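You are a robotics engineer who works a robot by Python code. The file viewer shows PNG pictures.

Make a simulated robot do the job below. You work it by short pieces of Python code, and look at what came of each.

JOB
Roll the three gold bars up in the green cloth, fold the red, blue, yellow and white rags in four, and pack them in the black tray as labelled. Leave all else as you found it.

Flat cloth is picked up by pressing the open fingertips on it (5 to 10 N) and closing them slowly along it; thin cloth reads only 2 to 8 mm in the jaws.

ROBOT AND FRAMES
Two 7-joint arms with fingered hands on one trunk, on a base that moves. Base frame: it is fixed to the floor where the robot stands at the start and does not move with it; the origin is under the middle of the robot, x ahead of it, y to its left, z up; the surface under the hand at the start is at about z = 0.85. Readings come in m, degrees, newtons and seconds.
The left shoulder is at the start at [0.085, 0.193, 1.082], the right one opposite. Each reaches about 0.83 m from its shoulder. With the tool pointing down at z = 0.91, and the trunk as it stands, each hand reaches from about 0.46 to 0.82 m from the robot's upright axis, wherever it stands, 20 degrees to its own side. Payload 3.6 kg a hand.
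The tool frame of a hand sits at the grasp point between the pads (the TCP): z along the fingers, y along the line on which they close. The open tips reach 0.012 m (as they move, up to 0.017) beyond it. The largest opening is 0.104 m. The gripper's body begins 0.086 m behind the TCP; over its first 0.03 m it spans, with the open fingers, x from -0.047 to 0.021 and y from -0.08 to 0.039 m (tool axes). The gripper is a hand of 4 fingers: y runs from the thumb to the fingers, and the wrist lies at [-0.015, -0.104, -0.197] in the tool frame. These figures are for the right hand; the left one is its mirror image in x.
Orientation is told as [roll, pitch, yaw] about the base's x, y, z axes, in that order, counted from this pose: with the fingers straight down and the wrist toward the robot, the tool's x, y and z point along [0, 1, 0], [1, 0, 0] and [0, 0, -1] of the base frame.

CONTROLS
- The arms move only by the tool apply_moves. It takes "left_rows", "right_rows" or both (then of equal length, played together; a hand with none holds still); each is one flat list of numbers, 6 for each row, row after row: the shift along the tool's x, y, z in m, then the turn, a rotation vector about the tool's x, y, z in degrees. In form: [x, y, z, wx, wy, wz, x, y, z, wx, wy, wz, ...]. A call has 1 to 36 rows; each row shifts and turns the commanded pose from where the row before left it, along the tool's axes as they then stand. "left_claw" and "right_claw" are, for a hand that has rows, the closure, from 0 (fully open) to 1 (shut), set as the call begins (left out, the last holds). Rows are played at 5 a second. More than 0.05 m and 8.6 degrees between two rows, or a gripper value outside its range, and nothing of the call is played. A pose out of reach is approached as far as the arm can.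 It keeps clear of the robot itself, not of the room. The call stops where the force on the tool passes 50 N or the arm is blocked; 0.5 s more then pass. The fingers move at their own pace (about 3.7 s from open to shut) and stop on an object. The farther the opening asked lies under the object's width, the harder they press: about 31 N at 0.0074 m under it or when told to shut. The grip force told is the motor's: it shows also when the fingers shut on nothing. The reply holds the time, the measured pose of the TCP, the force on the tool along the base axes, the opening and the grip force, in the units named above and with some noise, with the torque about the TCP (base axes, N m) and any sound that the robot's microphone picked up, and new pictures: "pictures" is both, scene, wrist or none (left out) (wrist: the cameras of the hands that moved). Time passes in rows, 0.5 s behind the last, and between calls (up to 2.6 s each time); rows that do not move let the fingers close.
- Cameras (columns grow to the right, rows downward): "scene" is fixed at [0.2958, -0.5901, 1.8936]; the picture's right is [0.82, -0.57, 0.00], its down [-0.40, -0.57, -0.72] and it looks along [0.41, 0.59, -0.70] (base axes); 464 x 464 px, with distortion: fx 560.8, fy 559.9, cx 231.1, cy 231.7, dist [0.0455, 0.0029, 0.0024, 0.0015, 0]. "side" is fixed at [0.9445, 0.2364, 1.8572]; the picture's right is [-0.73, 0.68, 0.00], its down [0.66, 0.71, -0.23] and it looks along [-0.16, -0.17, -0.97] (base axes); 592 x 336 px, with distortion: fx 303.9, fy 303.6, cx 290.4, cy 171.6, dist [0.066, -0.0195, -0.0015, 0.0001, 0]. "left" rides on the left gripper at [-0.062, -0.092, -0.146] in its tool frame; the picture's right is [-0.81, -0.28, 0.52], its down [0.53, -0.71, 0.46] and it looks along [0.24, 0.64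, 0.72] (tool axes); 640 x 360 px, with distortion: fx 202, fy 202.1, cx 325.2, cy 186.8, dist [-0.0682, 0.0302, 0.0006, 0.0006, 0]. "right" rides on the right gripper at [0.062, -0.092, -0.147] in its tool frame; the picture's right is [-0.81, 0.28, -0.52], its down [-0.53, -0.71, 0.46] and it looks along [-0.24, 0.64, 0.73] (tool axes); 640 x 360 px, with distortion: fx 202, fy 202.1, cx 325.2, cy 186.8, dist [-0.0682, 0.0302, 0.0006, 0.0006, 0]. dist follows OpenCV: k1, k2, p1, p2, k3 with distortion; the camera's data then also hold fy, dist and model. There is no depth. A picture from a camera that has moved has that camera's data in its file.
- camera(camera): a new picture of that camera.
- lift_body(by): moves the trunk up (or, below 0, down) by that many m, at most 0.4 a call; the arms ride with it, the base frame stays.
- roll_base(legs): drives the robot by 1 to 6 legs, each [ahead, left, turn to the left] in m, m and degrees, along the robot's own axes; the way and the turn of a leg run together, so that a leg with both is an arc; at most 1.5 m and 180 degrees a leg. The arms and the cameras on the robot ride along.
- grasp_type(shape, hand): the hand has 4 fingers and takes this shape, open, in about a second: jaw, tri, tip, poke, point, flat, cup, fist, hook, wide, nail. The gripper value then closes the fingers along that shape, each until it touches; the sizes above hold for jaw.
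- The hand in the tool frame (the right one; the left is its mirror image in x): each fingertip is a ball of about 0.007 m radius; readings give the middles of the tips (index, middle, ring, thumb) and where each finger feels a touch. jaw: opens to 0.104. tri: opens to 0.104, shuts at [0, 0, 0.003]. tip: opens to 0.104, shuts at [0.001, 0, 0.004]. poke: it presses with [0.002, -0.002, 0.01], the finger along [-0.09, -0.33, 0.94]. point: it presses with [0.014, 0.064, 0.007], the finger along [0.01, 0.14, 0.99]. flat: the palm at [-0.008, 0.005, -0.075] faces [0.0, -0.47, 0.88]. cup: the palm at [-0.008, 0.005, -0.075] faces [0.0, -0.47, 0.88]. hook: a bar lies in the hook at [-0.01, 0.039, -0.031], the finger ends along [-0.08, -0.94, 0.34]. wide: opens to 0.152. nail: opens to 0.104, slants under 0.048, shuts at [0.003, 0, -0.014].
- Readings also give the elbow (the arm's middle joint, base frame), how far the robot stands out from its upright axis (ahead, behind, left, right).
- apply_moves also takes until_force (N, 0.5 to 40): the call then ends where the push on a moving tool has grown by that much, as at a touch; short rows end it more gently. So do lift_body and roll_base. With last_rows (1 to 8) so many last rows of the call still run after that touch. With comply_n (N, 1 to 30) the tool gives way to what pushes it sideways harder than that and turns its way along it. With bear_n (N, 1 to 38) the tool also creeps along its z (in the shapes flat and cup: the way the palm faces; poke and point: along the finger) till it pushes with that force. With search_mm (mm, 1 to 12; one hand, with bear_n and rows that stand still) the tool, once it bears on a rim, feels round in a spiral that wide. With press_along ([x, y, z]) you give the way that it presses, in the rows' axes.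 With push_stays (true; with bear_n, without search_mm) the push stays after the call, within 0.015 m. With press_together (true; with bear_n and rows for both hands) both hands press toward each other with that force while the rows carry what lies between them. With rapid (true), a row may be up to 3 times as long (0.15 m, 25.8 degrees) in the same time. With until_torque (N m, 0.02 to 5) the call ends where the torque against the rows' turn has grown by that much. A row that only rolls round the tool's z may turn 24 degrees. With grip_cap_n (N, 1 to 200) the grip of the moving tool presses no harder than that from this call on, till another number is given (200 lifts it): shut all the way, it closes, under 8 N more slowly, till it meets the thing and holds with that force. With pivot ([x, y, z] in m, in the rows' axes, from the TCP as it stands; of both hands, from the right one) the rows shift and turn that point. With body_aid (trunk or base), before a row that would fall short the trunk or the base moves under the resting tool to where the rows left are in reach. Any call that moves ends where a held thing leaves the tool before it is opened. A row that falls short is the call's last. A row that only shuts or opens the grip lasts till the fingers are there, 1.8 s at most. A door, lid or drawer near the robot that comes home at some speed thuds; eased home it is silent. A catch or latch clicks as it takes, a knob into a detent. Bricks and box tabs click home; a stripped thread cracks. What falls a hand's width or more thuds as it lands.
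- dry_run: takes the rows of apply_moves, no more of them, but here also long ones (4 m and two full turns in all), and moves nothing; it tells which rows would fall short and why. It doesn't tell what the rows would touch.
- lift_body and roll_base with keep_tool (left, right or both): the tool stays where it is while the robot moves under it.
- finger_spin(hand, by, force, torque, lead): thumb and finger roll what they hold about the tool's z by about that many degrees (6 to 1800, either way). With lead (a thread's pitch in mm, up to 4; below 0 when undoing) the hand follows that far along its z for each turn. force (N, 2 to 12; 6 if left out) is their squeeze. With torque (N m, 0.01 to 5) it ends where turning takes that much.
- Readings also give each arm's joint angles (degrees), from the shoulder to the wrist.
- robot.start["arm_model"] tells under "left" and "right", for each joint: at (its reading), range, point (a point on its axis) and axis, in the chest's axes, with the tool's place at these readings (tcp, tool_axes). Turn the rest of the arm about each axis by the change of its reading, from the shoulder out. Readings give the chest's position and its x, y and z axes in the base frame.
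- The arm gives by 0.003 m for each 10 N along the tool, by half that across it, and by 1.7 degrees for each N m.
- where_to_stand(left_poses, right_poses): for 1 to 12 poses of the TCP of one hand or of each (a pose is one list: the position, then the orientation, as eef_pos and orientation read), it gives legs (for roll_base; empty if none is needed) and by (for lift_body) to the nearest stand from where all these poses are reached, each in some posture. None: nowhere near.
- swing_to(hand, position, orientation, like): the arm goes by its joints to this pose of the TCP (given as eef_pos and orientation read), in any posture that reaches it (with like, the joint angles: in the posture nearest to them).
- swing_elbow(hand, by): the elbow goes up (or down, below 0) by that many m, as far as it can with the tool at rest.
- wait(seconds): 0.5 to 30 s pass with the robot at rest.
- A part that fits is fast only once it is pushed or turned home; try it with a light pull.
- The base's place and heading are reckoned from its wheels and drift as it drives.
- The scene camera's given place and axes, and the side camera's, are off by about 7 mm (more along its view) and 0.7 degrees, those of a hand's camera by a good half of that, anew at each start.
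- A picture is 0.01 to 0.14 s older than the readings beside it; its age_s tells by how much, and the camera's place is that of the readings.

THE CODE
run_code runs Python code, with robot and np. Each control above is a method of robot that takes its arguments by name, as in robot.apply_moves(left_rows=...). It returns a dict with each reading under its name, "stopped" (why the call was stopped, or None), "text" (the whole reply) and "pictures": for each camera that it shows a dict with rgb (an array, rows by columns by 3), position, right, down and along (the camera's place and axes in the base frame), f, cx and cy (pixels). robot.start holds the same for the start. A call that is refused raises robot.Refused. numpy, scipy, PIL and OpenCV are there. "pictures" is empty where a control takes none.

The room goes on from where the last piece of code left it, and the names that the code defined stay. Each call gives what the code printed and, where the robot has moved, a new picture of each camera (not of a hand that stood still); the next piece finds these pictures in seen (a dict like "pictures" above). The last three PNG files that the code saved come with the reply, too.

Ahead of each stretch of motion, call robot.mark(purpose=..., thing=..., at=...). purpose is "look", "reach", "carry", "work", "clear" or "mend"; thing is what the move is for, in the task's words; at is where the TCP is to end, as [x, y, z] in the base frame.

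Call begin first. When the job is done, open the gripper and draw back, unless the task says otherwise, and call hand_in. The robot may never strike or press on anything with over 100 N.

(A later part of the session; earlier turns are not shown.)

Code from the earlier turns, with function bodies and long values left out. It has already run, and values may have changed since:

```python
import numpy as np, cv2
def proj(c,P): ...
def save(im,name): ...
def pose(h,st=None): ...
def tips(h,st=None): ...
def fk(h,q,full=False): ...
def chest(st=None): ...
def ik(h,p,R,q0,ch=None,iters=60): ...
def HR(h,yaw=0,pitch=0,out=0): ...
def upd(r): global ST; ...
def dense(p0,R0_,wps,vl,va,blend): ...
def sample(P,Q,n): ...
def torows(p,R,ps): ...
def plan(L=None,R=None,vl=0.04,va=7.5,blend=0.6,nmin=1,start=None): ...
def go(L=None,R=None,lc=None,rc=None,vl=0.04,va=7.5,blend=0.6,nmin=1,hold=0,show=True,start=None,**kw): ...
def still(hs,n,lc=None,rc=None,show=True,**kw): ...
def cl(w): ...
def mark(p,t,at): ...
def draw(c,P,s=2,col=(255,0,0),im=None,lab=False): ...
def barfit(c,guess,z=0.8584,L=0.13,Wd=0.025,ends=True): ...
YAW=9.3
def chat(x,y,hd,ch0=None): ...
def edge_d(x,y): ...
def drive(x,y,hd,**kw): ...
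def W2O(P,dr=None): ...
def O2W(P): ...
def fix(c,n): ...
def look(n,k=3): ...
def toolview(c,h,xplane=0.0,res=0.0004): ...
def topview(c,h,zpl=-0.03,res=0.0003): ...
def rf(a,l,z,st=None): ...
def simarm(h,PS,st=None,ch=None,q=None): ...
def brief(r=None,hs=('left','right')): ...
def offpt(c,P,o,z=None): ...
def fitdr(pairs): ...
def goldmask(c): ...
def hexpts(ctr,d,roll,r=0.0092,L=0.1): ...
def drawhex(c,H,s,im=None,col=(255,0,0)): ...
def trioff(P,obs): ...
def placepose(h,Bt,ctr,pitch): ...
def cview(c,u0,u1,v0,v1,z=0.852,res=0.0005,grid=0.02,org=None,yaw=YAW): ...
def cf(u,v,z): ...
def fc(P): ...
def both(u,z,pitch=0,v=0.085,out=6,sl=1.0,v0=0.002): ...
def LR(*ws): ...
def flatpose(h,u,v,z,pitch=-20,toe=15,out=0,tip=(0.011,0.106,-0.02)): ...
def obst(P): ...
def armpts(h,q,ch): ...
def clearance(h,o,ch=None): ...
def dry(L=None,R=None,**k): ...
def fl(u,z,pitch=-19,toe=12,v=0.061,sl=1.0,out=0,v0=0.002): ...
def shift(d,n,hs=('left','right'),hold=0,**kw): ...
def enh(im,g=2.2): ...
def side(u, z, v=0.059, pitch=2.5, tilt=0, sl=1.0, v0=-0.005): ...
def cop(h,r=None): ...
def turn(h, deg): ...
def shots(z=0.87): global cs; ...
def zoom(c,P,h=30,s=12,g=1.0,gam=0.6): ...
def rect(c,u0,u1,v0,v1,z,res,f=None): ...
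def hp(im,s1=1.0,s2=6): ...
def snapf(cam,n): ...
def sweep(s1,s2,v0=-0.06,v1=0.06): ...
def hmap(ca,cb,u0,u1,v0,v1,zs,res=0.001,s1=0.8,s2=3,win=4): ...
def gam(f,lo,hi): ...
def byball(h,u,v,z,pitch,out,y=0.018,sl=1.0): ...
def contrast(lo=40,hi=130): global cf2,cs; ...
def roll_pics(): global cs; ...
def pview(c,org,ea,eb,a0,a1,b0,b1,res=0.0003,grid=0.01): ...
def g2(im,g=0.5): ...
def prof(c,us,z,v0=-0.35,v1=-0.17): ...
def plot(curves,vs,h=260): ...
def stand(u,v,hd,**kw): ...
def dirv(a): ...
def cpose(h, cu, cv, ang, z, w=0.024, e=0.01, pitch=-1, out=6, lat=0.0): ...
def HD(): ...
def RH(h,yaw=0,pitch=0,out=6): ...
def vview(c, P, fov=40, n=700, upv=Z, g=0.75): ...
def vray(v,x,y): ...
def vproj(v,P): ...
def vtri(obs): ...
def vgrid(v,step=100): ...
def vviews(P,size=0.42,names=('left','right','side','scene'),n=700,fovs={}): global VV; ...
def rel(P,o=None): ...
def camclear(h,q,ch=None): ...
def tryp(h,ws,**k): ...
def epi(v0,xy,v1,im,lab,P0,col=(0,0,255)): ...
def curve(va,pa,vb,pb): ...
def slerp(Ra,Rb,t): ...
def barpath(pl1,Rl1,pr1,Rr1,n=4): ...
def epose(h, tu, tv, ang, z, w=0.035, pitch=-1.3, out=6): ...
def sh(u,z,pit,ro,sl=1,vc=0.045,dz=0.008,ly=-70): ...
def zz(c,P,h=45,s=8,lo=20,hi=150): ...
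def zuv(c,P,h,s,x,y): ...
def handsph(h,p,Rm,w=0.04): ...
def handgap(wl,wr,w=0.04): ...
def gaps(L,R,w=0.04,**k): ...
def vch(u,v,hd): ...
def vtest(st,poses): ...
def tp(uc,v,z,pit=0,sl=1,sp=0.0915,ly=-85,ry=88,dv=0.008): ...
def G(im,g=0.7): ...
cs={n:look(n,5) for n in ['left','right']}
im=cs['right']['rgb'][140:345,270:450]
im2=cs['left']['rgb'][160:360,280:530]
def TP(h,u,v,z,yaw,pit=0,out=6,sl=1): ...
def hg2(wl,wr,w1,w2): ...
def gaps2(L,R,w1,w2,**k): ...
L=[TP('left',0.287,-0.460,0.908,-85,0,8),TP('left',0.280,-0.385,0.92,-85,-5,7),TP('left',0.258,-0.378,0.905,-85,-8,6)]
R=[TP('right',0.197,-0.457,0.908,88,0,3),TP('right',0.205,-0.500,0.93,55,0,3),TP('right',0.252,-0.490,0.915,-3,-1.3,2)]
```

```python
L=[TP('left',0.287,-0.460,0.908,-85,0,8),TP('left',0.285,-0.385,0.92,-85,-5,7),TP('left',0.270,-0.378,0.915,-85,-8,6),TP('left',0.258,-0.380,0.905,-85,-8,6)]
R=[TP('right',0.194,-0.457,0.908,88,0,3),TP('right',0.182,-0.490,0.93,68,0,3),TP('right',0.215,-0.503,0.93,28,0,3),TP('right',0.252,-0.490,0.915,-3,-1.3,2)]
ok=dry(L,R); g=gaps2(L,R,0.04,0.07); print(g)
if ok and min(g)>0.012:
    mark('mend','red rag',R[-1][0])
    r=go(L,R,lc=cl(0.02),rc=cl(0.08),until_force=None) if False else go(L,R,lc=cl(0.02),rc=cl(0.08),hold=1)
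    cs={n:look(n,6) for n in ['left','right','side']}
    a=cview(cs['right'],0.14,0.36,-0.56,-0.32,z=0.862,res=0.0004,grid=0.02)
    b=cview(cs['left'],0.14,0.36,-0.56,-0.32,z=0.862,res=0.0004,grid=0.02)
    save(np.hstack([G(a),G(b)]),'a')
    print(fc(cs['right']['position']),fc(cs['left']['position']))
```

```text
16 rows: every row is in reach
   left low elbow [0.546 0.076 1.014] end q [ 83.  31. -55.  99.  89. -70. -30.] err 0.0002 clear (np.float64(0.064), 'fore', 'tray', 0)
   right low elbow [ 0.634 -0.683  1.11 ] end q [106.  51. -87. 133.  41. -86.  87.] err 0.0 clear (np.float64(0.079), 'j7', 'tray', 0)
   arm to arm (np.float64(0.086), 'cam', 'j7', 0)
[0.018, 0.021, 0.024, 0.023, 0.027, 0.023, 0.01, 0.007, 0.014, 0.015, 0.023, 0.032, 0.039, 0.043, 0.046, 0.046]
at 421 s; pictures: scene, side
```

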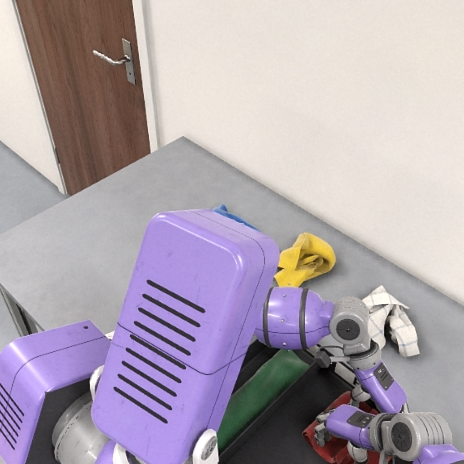

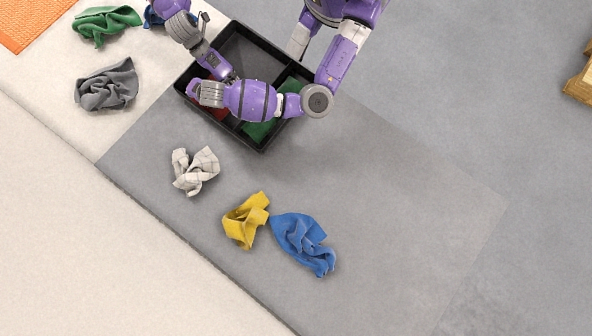

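```python
L=[TP('left',0.287,-0.460,0.908,-85,0,8),TP('left',0.287,-0.380,0.92,-85,-5,7),TP('left',0.275,-0.375,0.915,-85,-8,6),TP('left',0.258,-0.380,0.905,-85,-8,6)]
R=[TP('right',0.192,-0.457,0.908,88,0,3),TP('right',0.174,-0.495,0.935,68,0,3),TP('right',0.208,-0.507,0.935,28,0,3),TP('right',0.252,-0.490,0.915,-3,-1.3,2)]
ok=dry(L,R); g=gaps2(L,R,0.04,0.07); print(g)
if ok and min(g)>0.012:
    mark('mend','red rag',R[-1][0])
    r=go(L,R,lc=cl(0.02),rc=cl(0.08),hold=1)
    cs={n:look(n,6) for n in ['left','right','side']}
    a=cview(cs['right'],0.14,0.36,-0.56,-0.32,z=0.862,res=0.0004,grid=0.02)
    b=cview(cs['left'],0.14,0.36,-0.56,-0.32,z=0.862,res=0.0004,grid=0.02)
    save(np.hstack([G(a),G(b)]),'a')
    print(fc(cs['right']['position']),fc(cs['left']['position']))
```

```text
16 rows: every row is in reach
   left low elbow [0.546 0.076 1.014] end q [ 83.  31. -55.  99.  89. -70. -30.] err 0.0002 clear (np.float64(0.064), 'fore', 'tray', 0)
   right low elbow [ 0.634 -0.683  1.11 ] end q [106.  51. -88. 133.  41. -85.  87.] err 0.0 clear (np.float64(0.079), 'j7', 'tray', 0)
   arm to arm (np.float64(0.086), 'cam', 'j7', 0)
[0.018, 0.023, 0.028, 0.03, 0.037, 0.03, 0.018, 0.019, 0.027, 0.028, 0.031, 0.037, 0.041, 0.044, 0.046, 0.046]
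t 424.9 stopped: None
  left [ 0.7616 -0.2365  0.9051] [ -6.6  -7.9 -75.8] F [0.3, -0.3, 0.0] w 0.0186 g 0.1 elb [0.547, 0.076, 1.015]
  right [ 0.7726 -0.3458  0.9141] [ 2.3 -1.3  6.1] F [-0.7, -0.1, 0.3] w 0.0794 g 0.0 elb [0.645, -0.669, 1.112]
[ 0.1556 -0.4277  1.0569] [ 0.2035 -0.2725  1.0418]
at 425 s; pictures: scene, right, left, side, a.png
```

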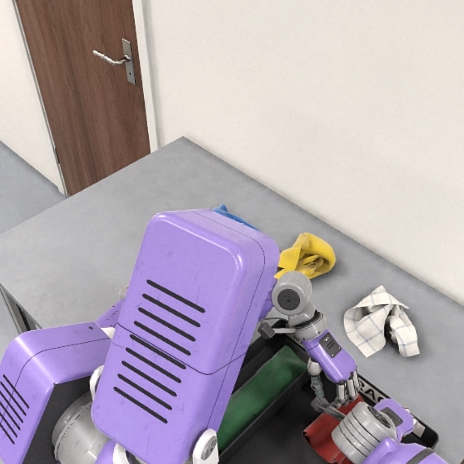

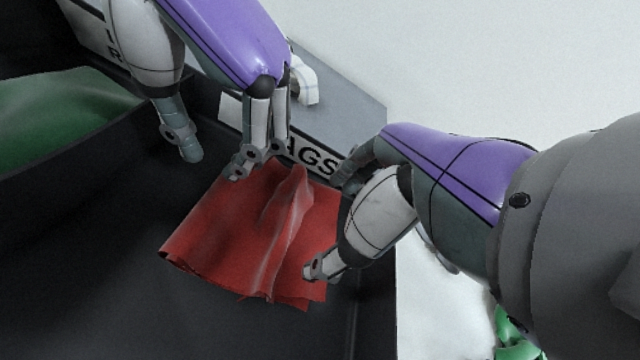

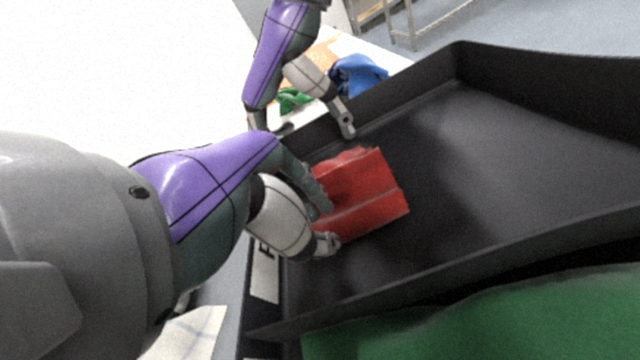

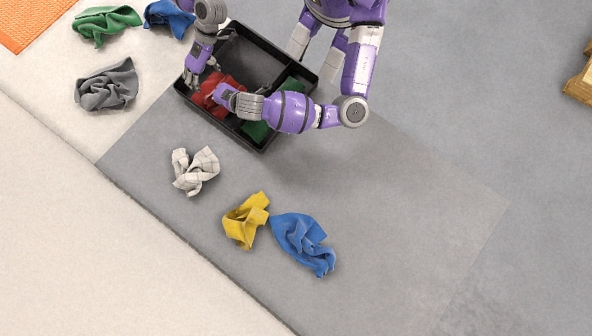

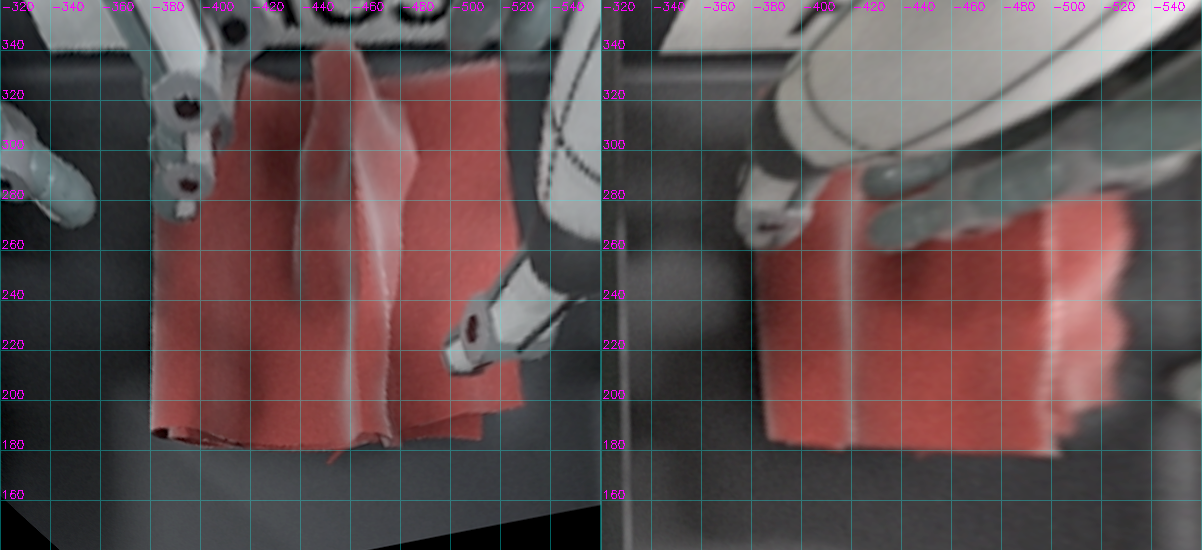

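```python
c=snapf('right',12); f=c['f32'][150:325,150:350]
z=cv2.resize(np.clip(f,0,255).astype(np.uint8),None,fx=6,fy=6,interpolation=cv2.INTER_CUBIC)
save(G(np.clip(z*1.4,0,255),0.7),'a')
c2=snapf('left',12); f=c2['f32'][135:260,295:420]
z=cv2.resize(np.clip(f,0,255).astype(np.uint8),None,fx=8,fy=8,interpolation=cv2.INTER_CUBIC)
save(G(z,0.8),'b')
```

```text
at 425 s; pictures: a.png, b.png
```

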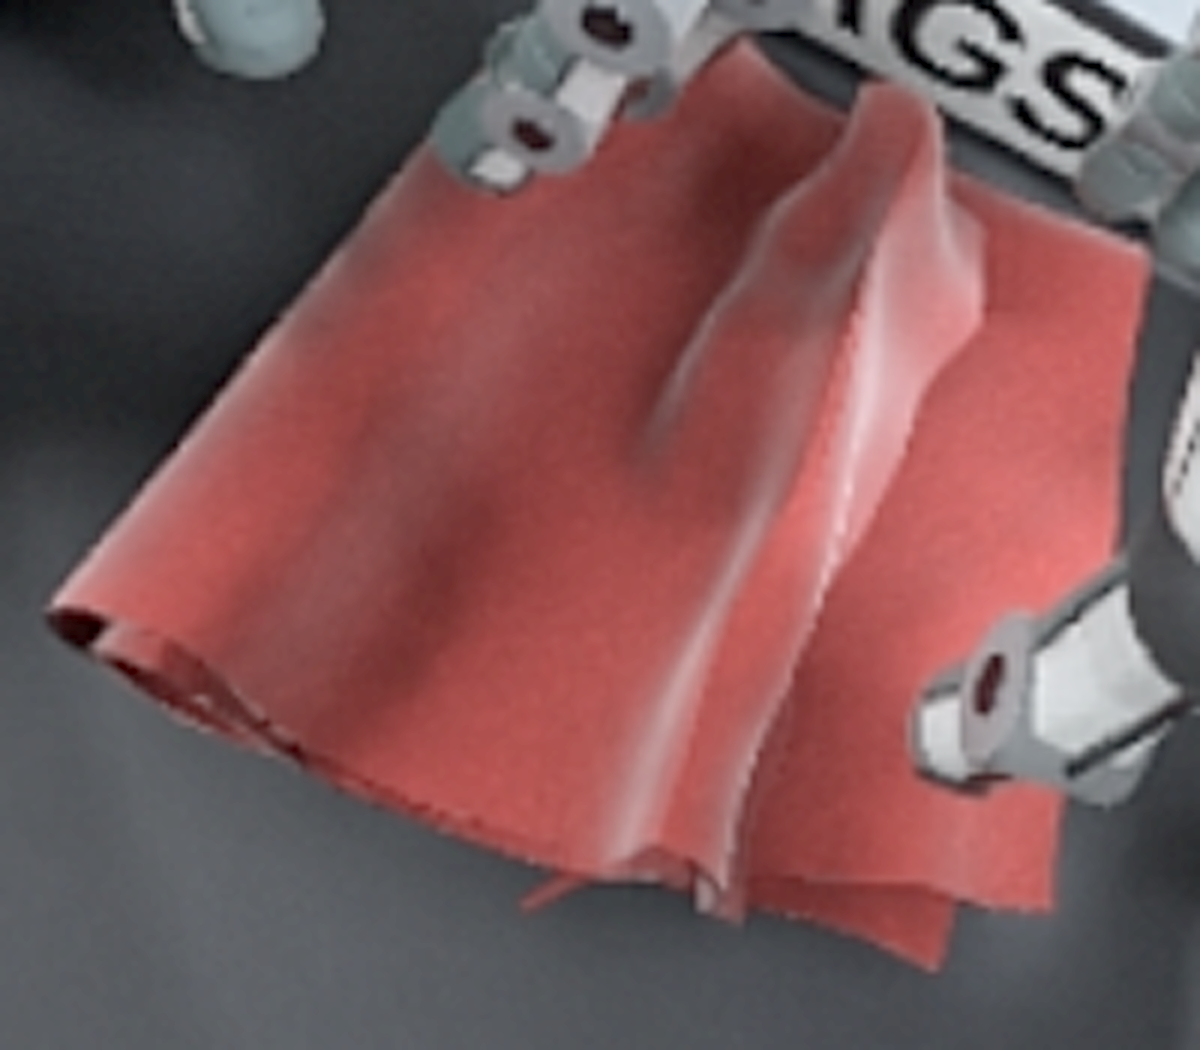

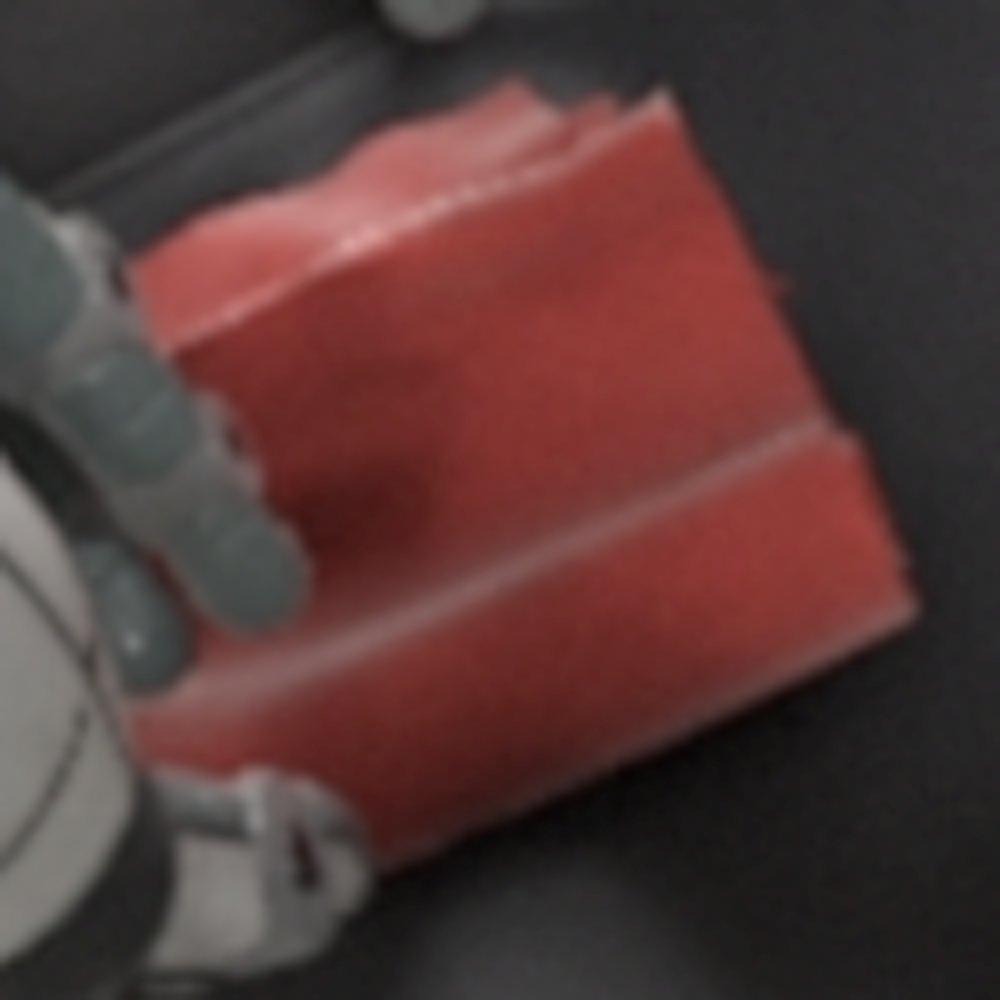

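```python
L=[TP('left',0.256,-0.41,0.915,-85,-4,7),TP('left',0.252,-0.462,0.912,-87,0,8)]
R=[TP('right',0.17,-0.505,0.915,-3,-1.3,2),TP('right',0.125,-0.515,0.905,-3,-4,2)]
ok=dry(L,R); g=gaps2(L,R,0.04,0.06); print(g)
if ok and min(g)>0.012:
    mark('mend','red rag',L[-1][0])
    r=go(L,R,lc=cl(0.04),rc=cl(0.06),hold=1)
    c=snapf('right',12); P=cf(0.25,-0.45,0.87); x,y=proj(c,P).ravel().astype(int); f=c['f32'][max(0,y-75):y+85,x-100:x+100]
    z=cv2.resize(np.clip(f,0,255).astype(np.uint8),None,fx=6,fy=6,interpolation=cv2.INTER_CUBIC)
    save(G(np.clip(z*1.3,0,255),0.7),'a'); print(fc(c['position']))
```

```text
7 rows: right hand would fall short: row 4, 5, 6 (row 4: joint 4 at its end (1 is at the shoulder); short by 0.033 m and 1.0 degrees; the last pose is in reach with the trunk moved by 0.1 m; with body_aid the robot looks for a place from which the rows are in reach)
   left low elbow [0.548 0.075 1.015] end q [ 92.  16. -63.  89.  84. -75. -21.] err 0.0001 clear (np.float64(0.074), 'bulb', 'tray', 0)
   right low elbow [ 0.641 -0.675  1.112] end q [112.  52. -98. 142.  50. -90.  95.] err 0.0495 clear (np.float64(0.102), 'j7', 'tray', 6)
   arm to arm (np.float64(0.063), 'cam', 'cam', 6)
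[0.044, 0.039, 0.021, 0.016, 0.039, 0.052, 0.053]
at 425 s; pictures: scene, side
```

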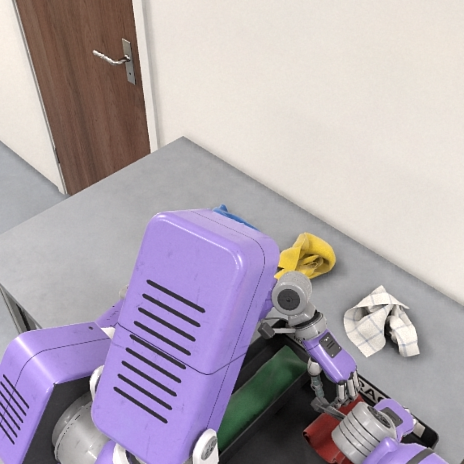

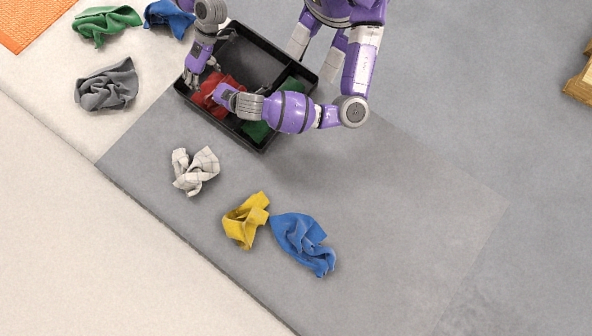

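```python
L=[TP('left',0.256,-0.40,0.915,-85,-4,7),TP('left',0.252,-0.462,0.912,-87,0,8)]
for yw,uu in [(25,0.14),(35,0.135),(45,0.13)]:
    R=[TP('right',0.185,-0.512,0.918,yw/2,0,2),TP('right',uu,-0.515,0.91,yw,2,2)]
    ok=dry(L,R); g=gaps2(L,R,0.04,0.05); print(yw,g)
    if ok and min(g)>0.012: break
if ok and min(g)>0.012:
    mark('mend','red rag',L[-1][0])
    r=go(L,R,lc=cl(0.04),rc=cl(0.04),hold=1)
    c=snapf('right',12); P=cf(0.25,-0.45,0.87); x,y=proj(c,P).ravel().astype(int); f=c['f32'][max(0,y-75):y+85,x-100:x+100]
    z=cv2.resize(np.clip(f,0,255).astype(np.uint8),None,fx=6,fy=6,interpolation=cv2.INTER_CUBIC)
    save(G(np.clip(z*1.3,0,255),0.7),'a'); print(fc(c['position']))
```

```text
7 rows: right hand would fall short: row 4, 5, 6 (row 4: joint 4 at its end (1 is at the shoulder); short by 0.02 m and 5.0 degrees; the last pose is in reach with the trunk moved by 0.1 m; with body_aid the robot looks for a place from which the rows are in reach)
   left low elbow [0.548 0.075 1.016] end q [ 92.  16. -63.  89.  84. -75. -21.] err 0.0001 clear (np.float64(0.074), 'bulb', 'tray', 0)
   right low elbow [ 0.644 -0.67   1.112] end q [ 116.   70. -100.  142.   59.  -60.   54.] err 0.022 clear (np.float64(0.11), 'j7', 'tray', 6)
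   arm to arm (np.float64(0.112), 'cam', 'cam', 0)
25 [0.044, 0.037, 0.017, 0.009, 0.025, 0.03, 0.031]
9 rows: right hand would fall short: row 5, 6, 7, 8 (row 5: joint 4 at its end (1 is at the shoulder); short by 0.013 m and 3.0 degrees; the last pose is in reach with the trunk moved by 0.05 m; with body_aid the robot looks for a place from which the rows are in reach)
   left low elbow [0.548 0.075 1.015] end q [ 92.  16. -63.  89.  84. -75. -21.] err 0.0002 clear (np.float64(0.074), 'bulb', 'tray', 0)
   right low elbow [ 0.645 -0.67   1.112] end q [ 117.   73. -102.  142.   64.  -53.   40.] err 0.0176 clear (np.float64(0.109), 'j7', 'tray', 7)
   arm to arm (np.float64(0.112), 'cam', 'cam', 0)
35 [0.044, 0.041, 0.031, 0.012, 0.009, 0.019, 0.026, 0.033, 0.034]
10 rows: right hand would fall short: row 6, 7, 8 (row 6: joint 4 at its end (1 is at the shoulder); short by 0.015 m and 5.0 degrees; the last pose is in reach with the trunk moved by 0.05 m; with body_aid the robot looks for a place from which the rows are in reach)
   left low elbow [0.548 0.075 1.015] end q [ 92.  16. -63.  89.  84. -75. -21.] err 0.0001 clear (np.float64(0.074), 'bulb', 'tray', 0)
   right low elbow [ 0.645 -0.67   1.112] end q [ 116.   75. -100.  142.   69.  -50.   27.] err 0.0125 clear (np.float64(0.109), 'j7', 'tray', 9)
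   arm to arm (np.float64(0.112), 'cam', 'cam', 0)
45 [0.044, 0.042, 0.033, 0.017, 0.006, 0.012, 0.017, 0.031, 0.04, 0.041]
at 425 s; pictures: scene, side
```

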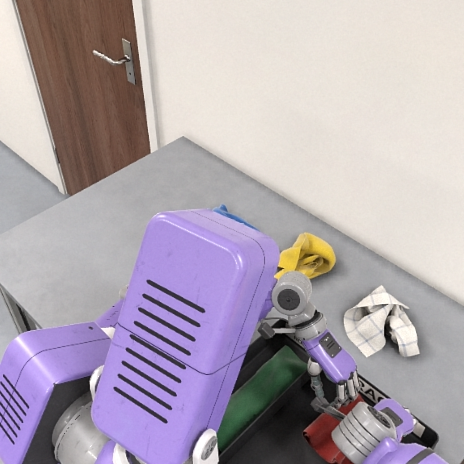

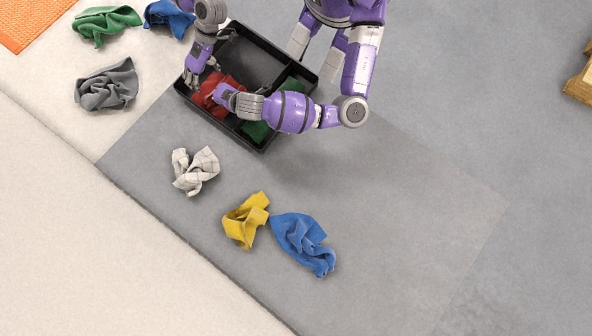

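```python
L=[TP('left',0.258,-0.382,0.912,-85,-7,7),TP('left',0.256,-0.41,0.917,-85,-4,7),TP('left',0.252,-0.462,0.912,-87,0,8)]
for yw,uu,pt in [(40,0.15,5),(50,0.145,5),(60,0.14,4)]:
    R=[TP('right',0.21,-0.51,0.918,yw*0.4,0,2),TP('right',0.165,-0.518,0.915,yw*0.8,pt,2),TP('right',uu,-0.518,0.91,yw,pt,4)]
    ok=dry(L,R); g=gaps2(L,R,0.04,0.05); print(yw,g)
    if ok and min(g)>0.012: break
def rz(P=cf(0.25,-0.45,0.87),h='right',k=12,hw=100,hh=80,s=6,gn=1.3,name='a'):
    c=snapf(h,k); x,y=proj(c,P).ravel().astype(int); x0=max(0,min(640-2*hw,x-hw)); y0=max(0,min(360-2*hh,y-hh)); f=c['f32'][y0:y0+2*hh,x0:x0+2*hw]
    z=cv2.resize(np.clip(f*gn,0,255).astype(np.uint8),None,fx=s,fy=s,interpolation=cv2.INTER_CUBIC)
    save(G(z,0.7),name); print(h,'cam',fc(c['position']),'crop',x0,y0,s); return c,x0,y0
if ok and min(g)>0.012:
    mark('mend','red rag',L[-1][0])
    r=go(L,R,lc=cl(0.04),rc=cl(0.04),hold=1)
    o=rz()
```

```text
9 rows: every row is in reach
   left low elbow [0.548 0.076 1.015] end q [ 92.  16. -63.  89.  84. -75. -21.] err 0.0002 clear (np.float64(0.074), 'bulb', 'tray', 0)
   right low elbow [ 0.645 -0.67   1.112] end q [108.  73. -91. 142.  66. -56.  35.] err 0.002 clear (np.float64(0.111), 'j7', 'tray', 0)
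   arm to arm (np.float64(0.112), 'cam', 'cam', 0)
40 [0.044, 0.042, 0.033, 0.014, -0.001, 0.007, 0.012, 0.018, 0.019]
11 rows: every row is in reach
   left low elbow [0.548 0.076 1.015] end q [ 92.  16. -63.  89.  84. -75. -21.] err 0.0003 clear (np.float64(0.074), 'bulb', 'tray', 0)
   right low elbow [ 0.645 -0.67   1.112] end q [108.  74. -91. 141.  73. -54.  21.] err 0.0002 clear (np.float64(0.111), 'j7', 'tray', 0)
   arm to arm (np.float64(0.112), 'cam', 'cam', 0)
50 [0.044, 0.043, 0.037, 0.027, 0.009, -0.001, 0.003, 0.006, 0.019, 0.025, 0.026]
12 rows: every row is in reach
   left low elbow [0.547 0.076 1.015] end q [ 92.  16. -63.  89.  84. -75. -21.] err 0.0002 clear (np.float64(0.074), 'bulb', 'tray', 0)
   right low elbow [ 0.645 -0.67   1.112] end q [109.  75. -92. 139.  81. -52.   6.] err 0.0 clear (np.float64(0.111), 'j7', 'tray', 0)
   arm to arm (np.float64(0.112), 'cam', 'cam', 0)
60 [0.044, 0.043, 0.038, 0.029, 0.014, -0.001, -0.0, -0.001, 0.011, 0.027, 0.034, 0.035]
at 425 s; pictures: scene, side
```

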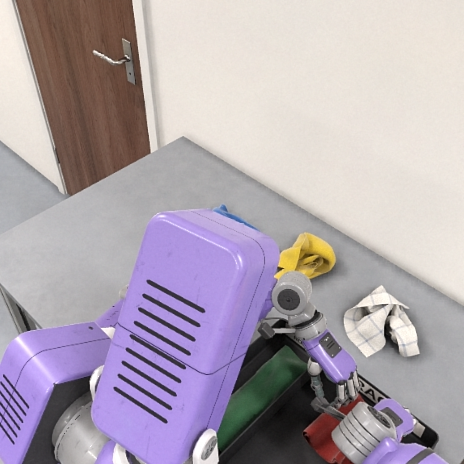

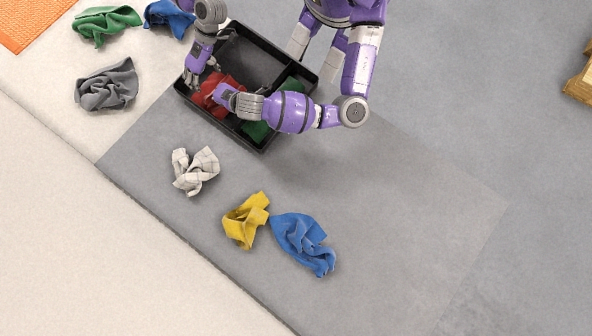

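```python
R=[TP('right',0.21,-0.51,0.918,24,0,2),TP('right',0.16,-0.518,0.915,48,4,2),TP('right',0.132,-0.518,0.91,60,3,4)]
Lh=[(pose('left')[0],pose('left')[1],1)]
print(gaps2(Lh,R,0.02,0.06), hg2(TP('left',0.252,-0.49,0.89,-87,0,8),R[-1],0.0,0.03),hg2(TP('left',0.252,-0.465,0.89,-87,0,8),R[-1],0.04,0.03))
if dry(R=R):
    mark('mend','red rag',R[-1][0])
    r=go(R=R,lc=None,rc=cl(0.03))
    L=[TP('left',0.256,-0.41,0.917,-85,-4,7),TP('left',0.252,-0.462,0.912,-87,0,8)]
    mark('mend','red rag',L[-1][0])
    r=go(L=L,lc=cl(0.04),hold=1)
    o=rz()
```

```text
[0.05, 0.05, 0.048, 0.046, 0.043, 0.042, 0.045, 0.054, 0.066, 0.073, 0.076, 0.077] (0.046, 4, 14) (0.045, 3, 12)
12 rows: every row is in reach
   right low elbow [ 0.645 -0.67   1.112] end q [109.  76. -92. 140.  80. -50.   6.] err 0.0 clear (np.float64(0.111), 'j7', 'tray', 0)
t 427.6 stopped: None
  right [ 0.6588 -0.3927  0.9101] [ 3.9  2.8 69.1] F [-0.5, -0.1, 0.3] w 0.0292 g 0.1 elb [0.545, -0.759, 1.142]
t 429.1 stopped: None
  left [ 0.7686 -0.3187  0.9117] [ -7.7   0.1 -77.7] F [0.1, -0.1, 0.1] w 0.037 g 0.0 elb [0.602, 0.004, 1.037]
right cam [ 0.0426 -0.5678  1.0611] crop 277 102 6
at 429 s; pictures: scene, right, left, side, a.png
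```

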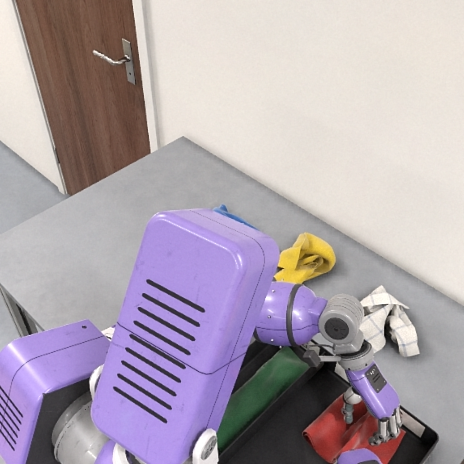

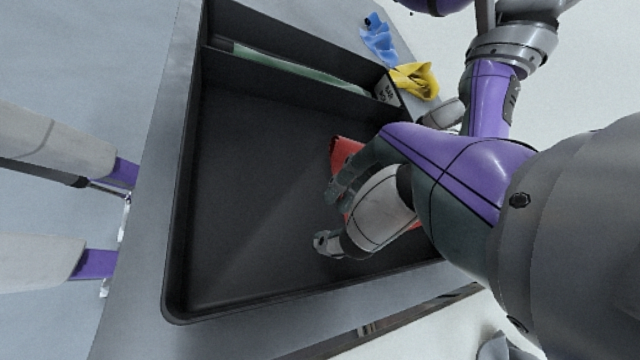

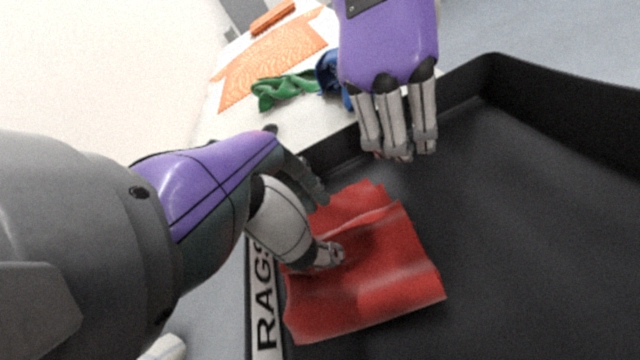

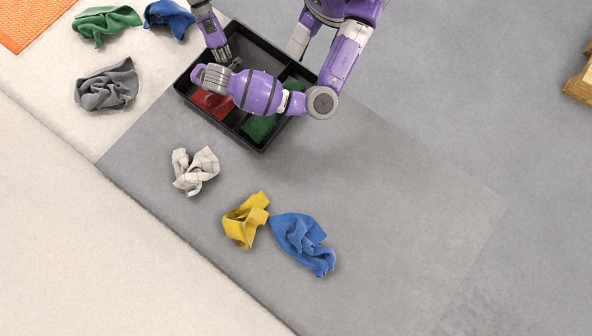

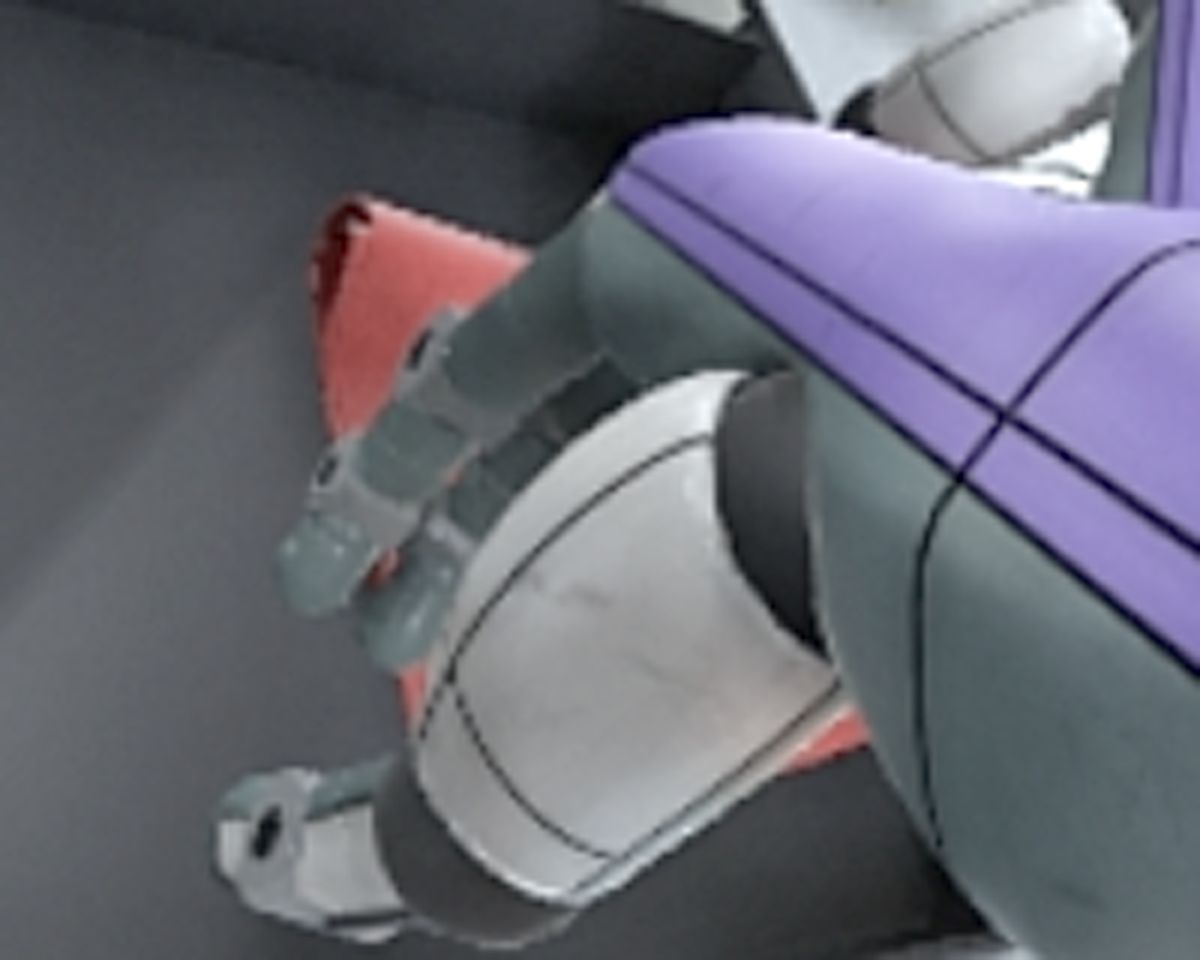

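```python
R=[TP('right',0.145,-0.535,0.95,50,3,4),TP('right',0.19,-0.585,0.955,22,0,3),TP('right',0.24,-0.60,0.95,-3,-3,3)]
Lh=[(pose('left')[0],pose('left')[1],1)]
print(gaps2(Lh,R,0.04,0.06))
if dry(R=R):
    mark('mend','red rag',R[-1][0])
    r=go(R=R,rc=cl(0.08),hold=1)
    o=rz(); o2=rz(h='left',gn=1.0,name='b')
```

```text
[0.042, 0.036, 0.025, 0.025, 0.028, 0.027, 0.034, 0.043, 0.055, 0.065, 0.069, 0.069]
12 rows: every row is in reach
   right low elbow [ 0.544 -0.759  1.142] end q [110.  76. -86. 138.  49. -71.  73.] err 0.0 clear (np.float64(0.113), 'j7', 'tray', 0)
t 432.0 stopped: None
  right [ 0.7793 -0.4561  0.9502] [ 2.7 -2.9  6.6] F [-0.5, -0.1, 0.5] w 0.0819 g 0.1 elb [0.549, -0.757, 1.152]
right cam [ 0.1398 -0.5391  1.0905] crop 73 98 6
left cam [ 0.2044 -0.3727  1.0635] crop 245 169 6
at 432 s; pictures: scene, right, side, a.png, b.png
```

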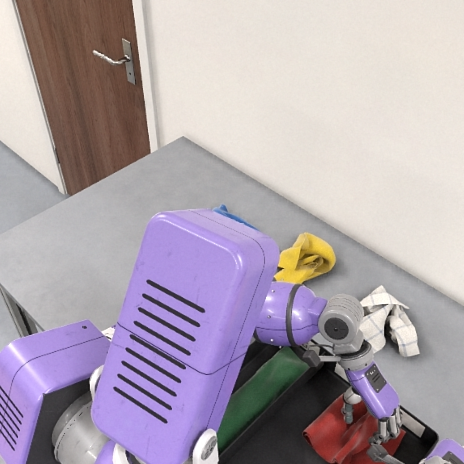

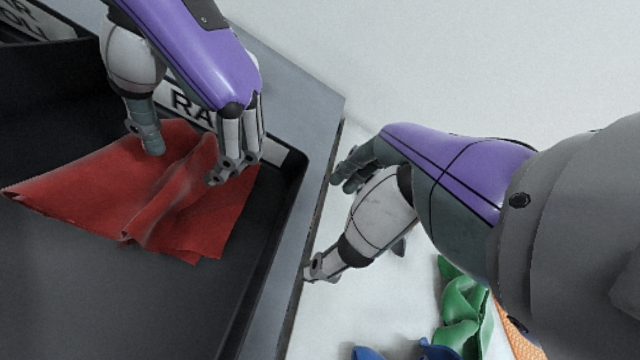

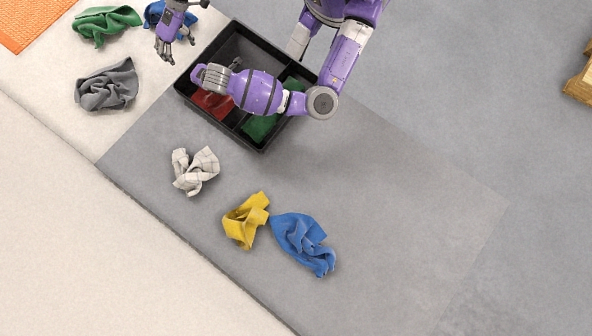

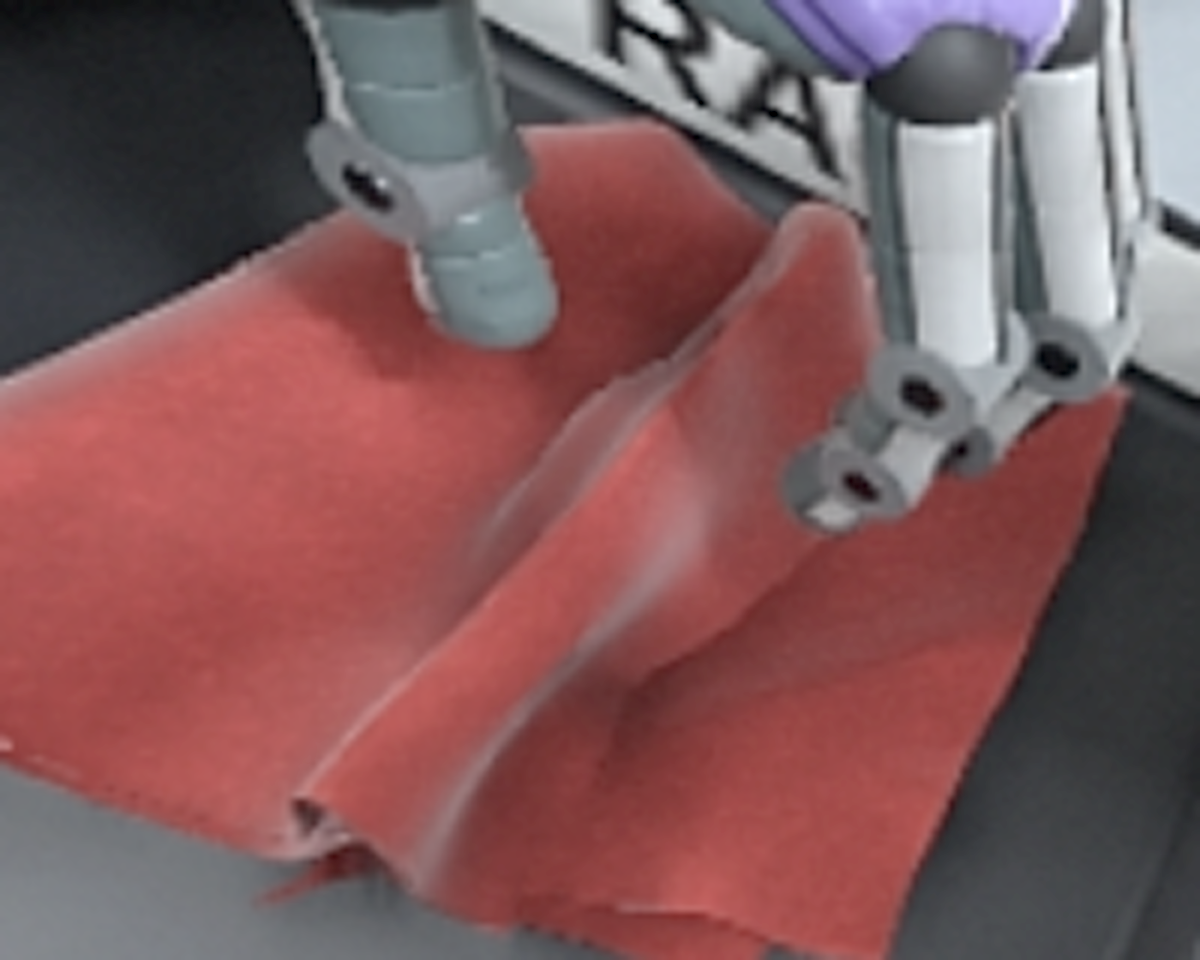

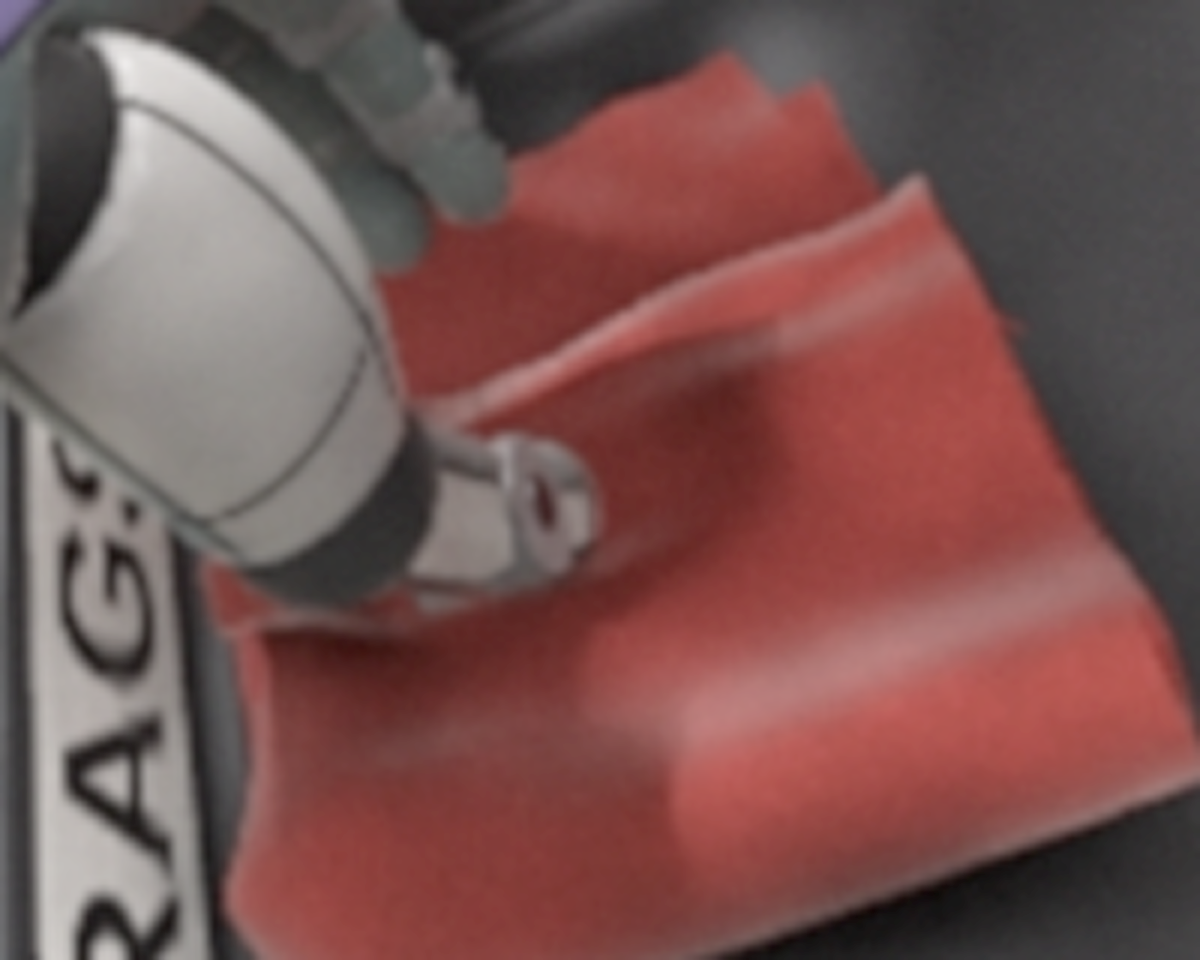

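```python
L=[TP('left',0.243,-0.463,0.895,-87,0,8),TP('left',0.241,-0.463,0.880,-87,0,8)]
mark('mend','red rag',L[-1][0])
r=go(L=L,vl=0.015,until_force=3)
r=still(('left',),7,lc=1.0,grip_cap_n=12)
L=[TP('left',0.241,-0.458,0.90,-87,0,8),TP('left',0.241,-0.455,0.925,-87,0,8)]
r=go(L=L,vl=0.012,hold=2)
o=rz()
```

```text
t 434.0 stopped: None
  left [ 0.7581 -0.3207  0.8796] [ -8.    0.1 -77.6] F [0.0, -0.3, 0.1] w 0.037 g 0.1 elb [0.592, 0.006, 1.018]
t 437.4 stopped: None
  left [ 0.7581 -0.3208  0.8801] [ -8.    0.  -77.7] F [0.1, -0.5, 0.6] w 0.0 g 12.0 elb [0.592, 0.006, 1.018]
     left_mean force : [0.03, -0.45, 0.52]
     right_mean force : [-0.55, -0.07, 0.47]
t 439.4 stopped: None
  left [ 0.7567 -0.3131  0.9245] [ -8.    0.  -77.7] F [0.1, -0.4, -0.4] w 0.0 g 11.6 elb [0.599, 0.012, 1.037]
     left_mean force : [0.19, -0.5, -0.43]
     right_mean force : [-0.55, -0.06, 0.44]
right cam [ 0.1399 -0.5391  1.0905] crop 73 98 6
at 440 s; pictures: scene, left, side, a.png
```

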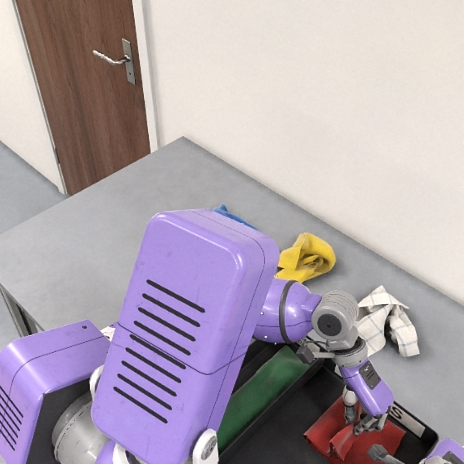

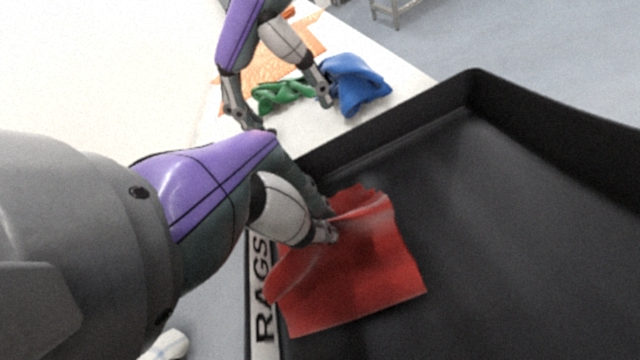

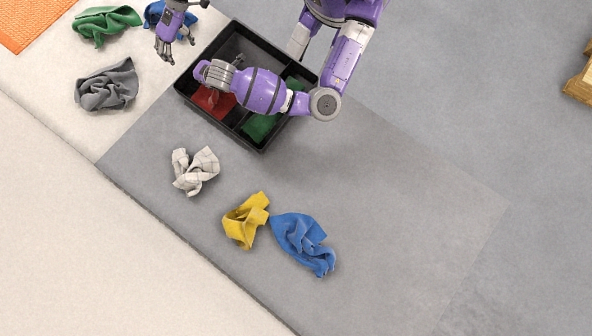

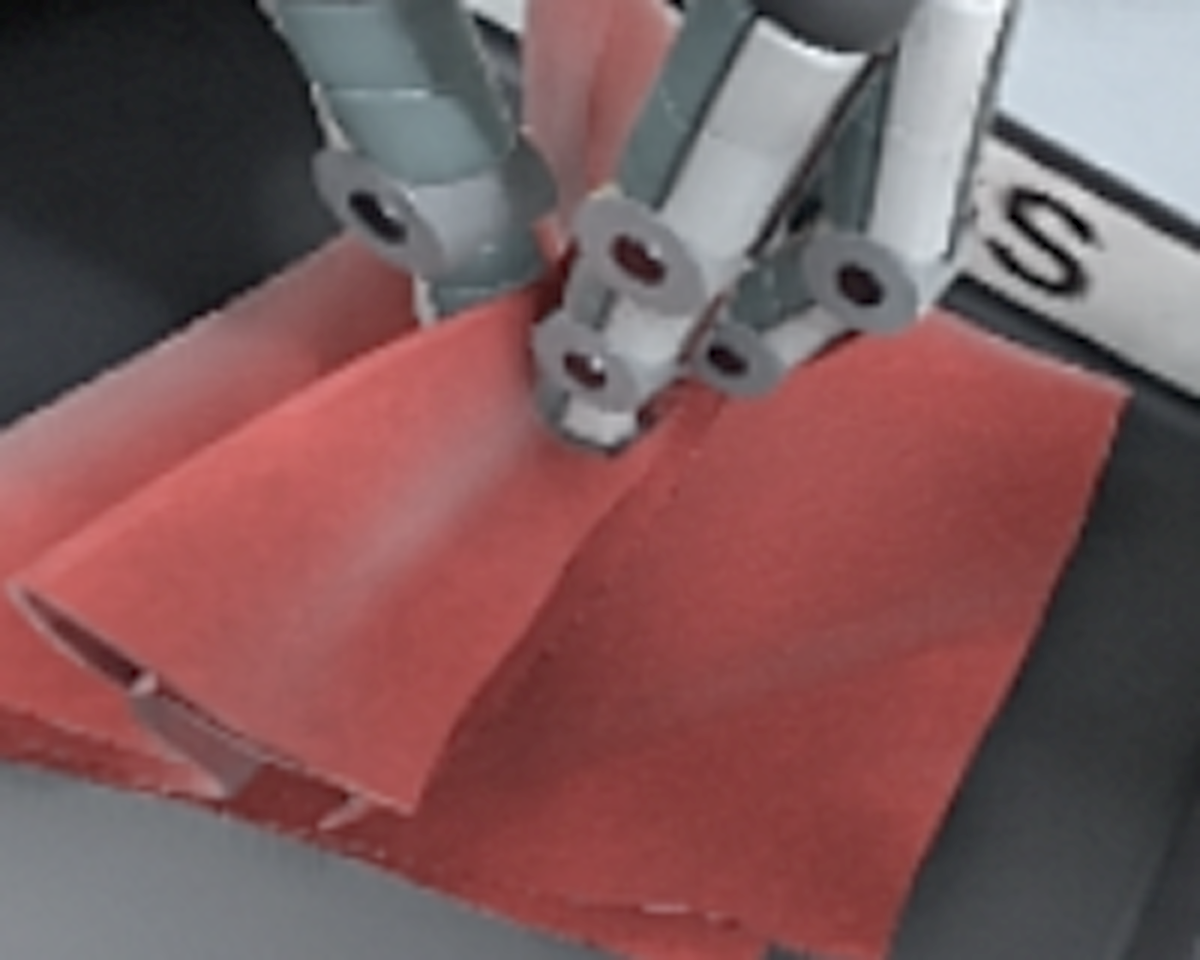

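```python
L=[TP('left',0.241,-0.470,0.905,-87,0,8),TP('left',0.241,-0.470,0.893,-87,0,8),TP('left',0.241,-0.462,0.878,-87,0,8)]
mark('mend','red rag',L[-1][0])
r=go(L=L,vl=0.01,until_force=3)
r=still(('left',),5,lc=cl(0.04))
o=rz()
```

```text
t 442.4 stopped: None
  left [ 0.7576 -0.3207  0.8788] [ -8.    0.  -77.7] F [0.4, -0.6, 0.9] w 0.0 g 11.6 elb [0.592, 0.007, 1.019]
t 444.5 stopped: None
  left [ 0.7575 -0.3206  0.8785] [ -8.    0.  -77.6] F [0.3, -0.3, -0.1] w 0.0391 g 0.0 elb [0.592, 0.007, 1.018]
     left_mean force : [0.28, -0.28, 0.22]
     right_mean force : [-0.51, 0.01, 0.28]
right cam [ 0.1399 -0.5391  1.0905] crop 73 98 6
at 445 s; pictures: scene, left, side, a.png
```

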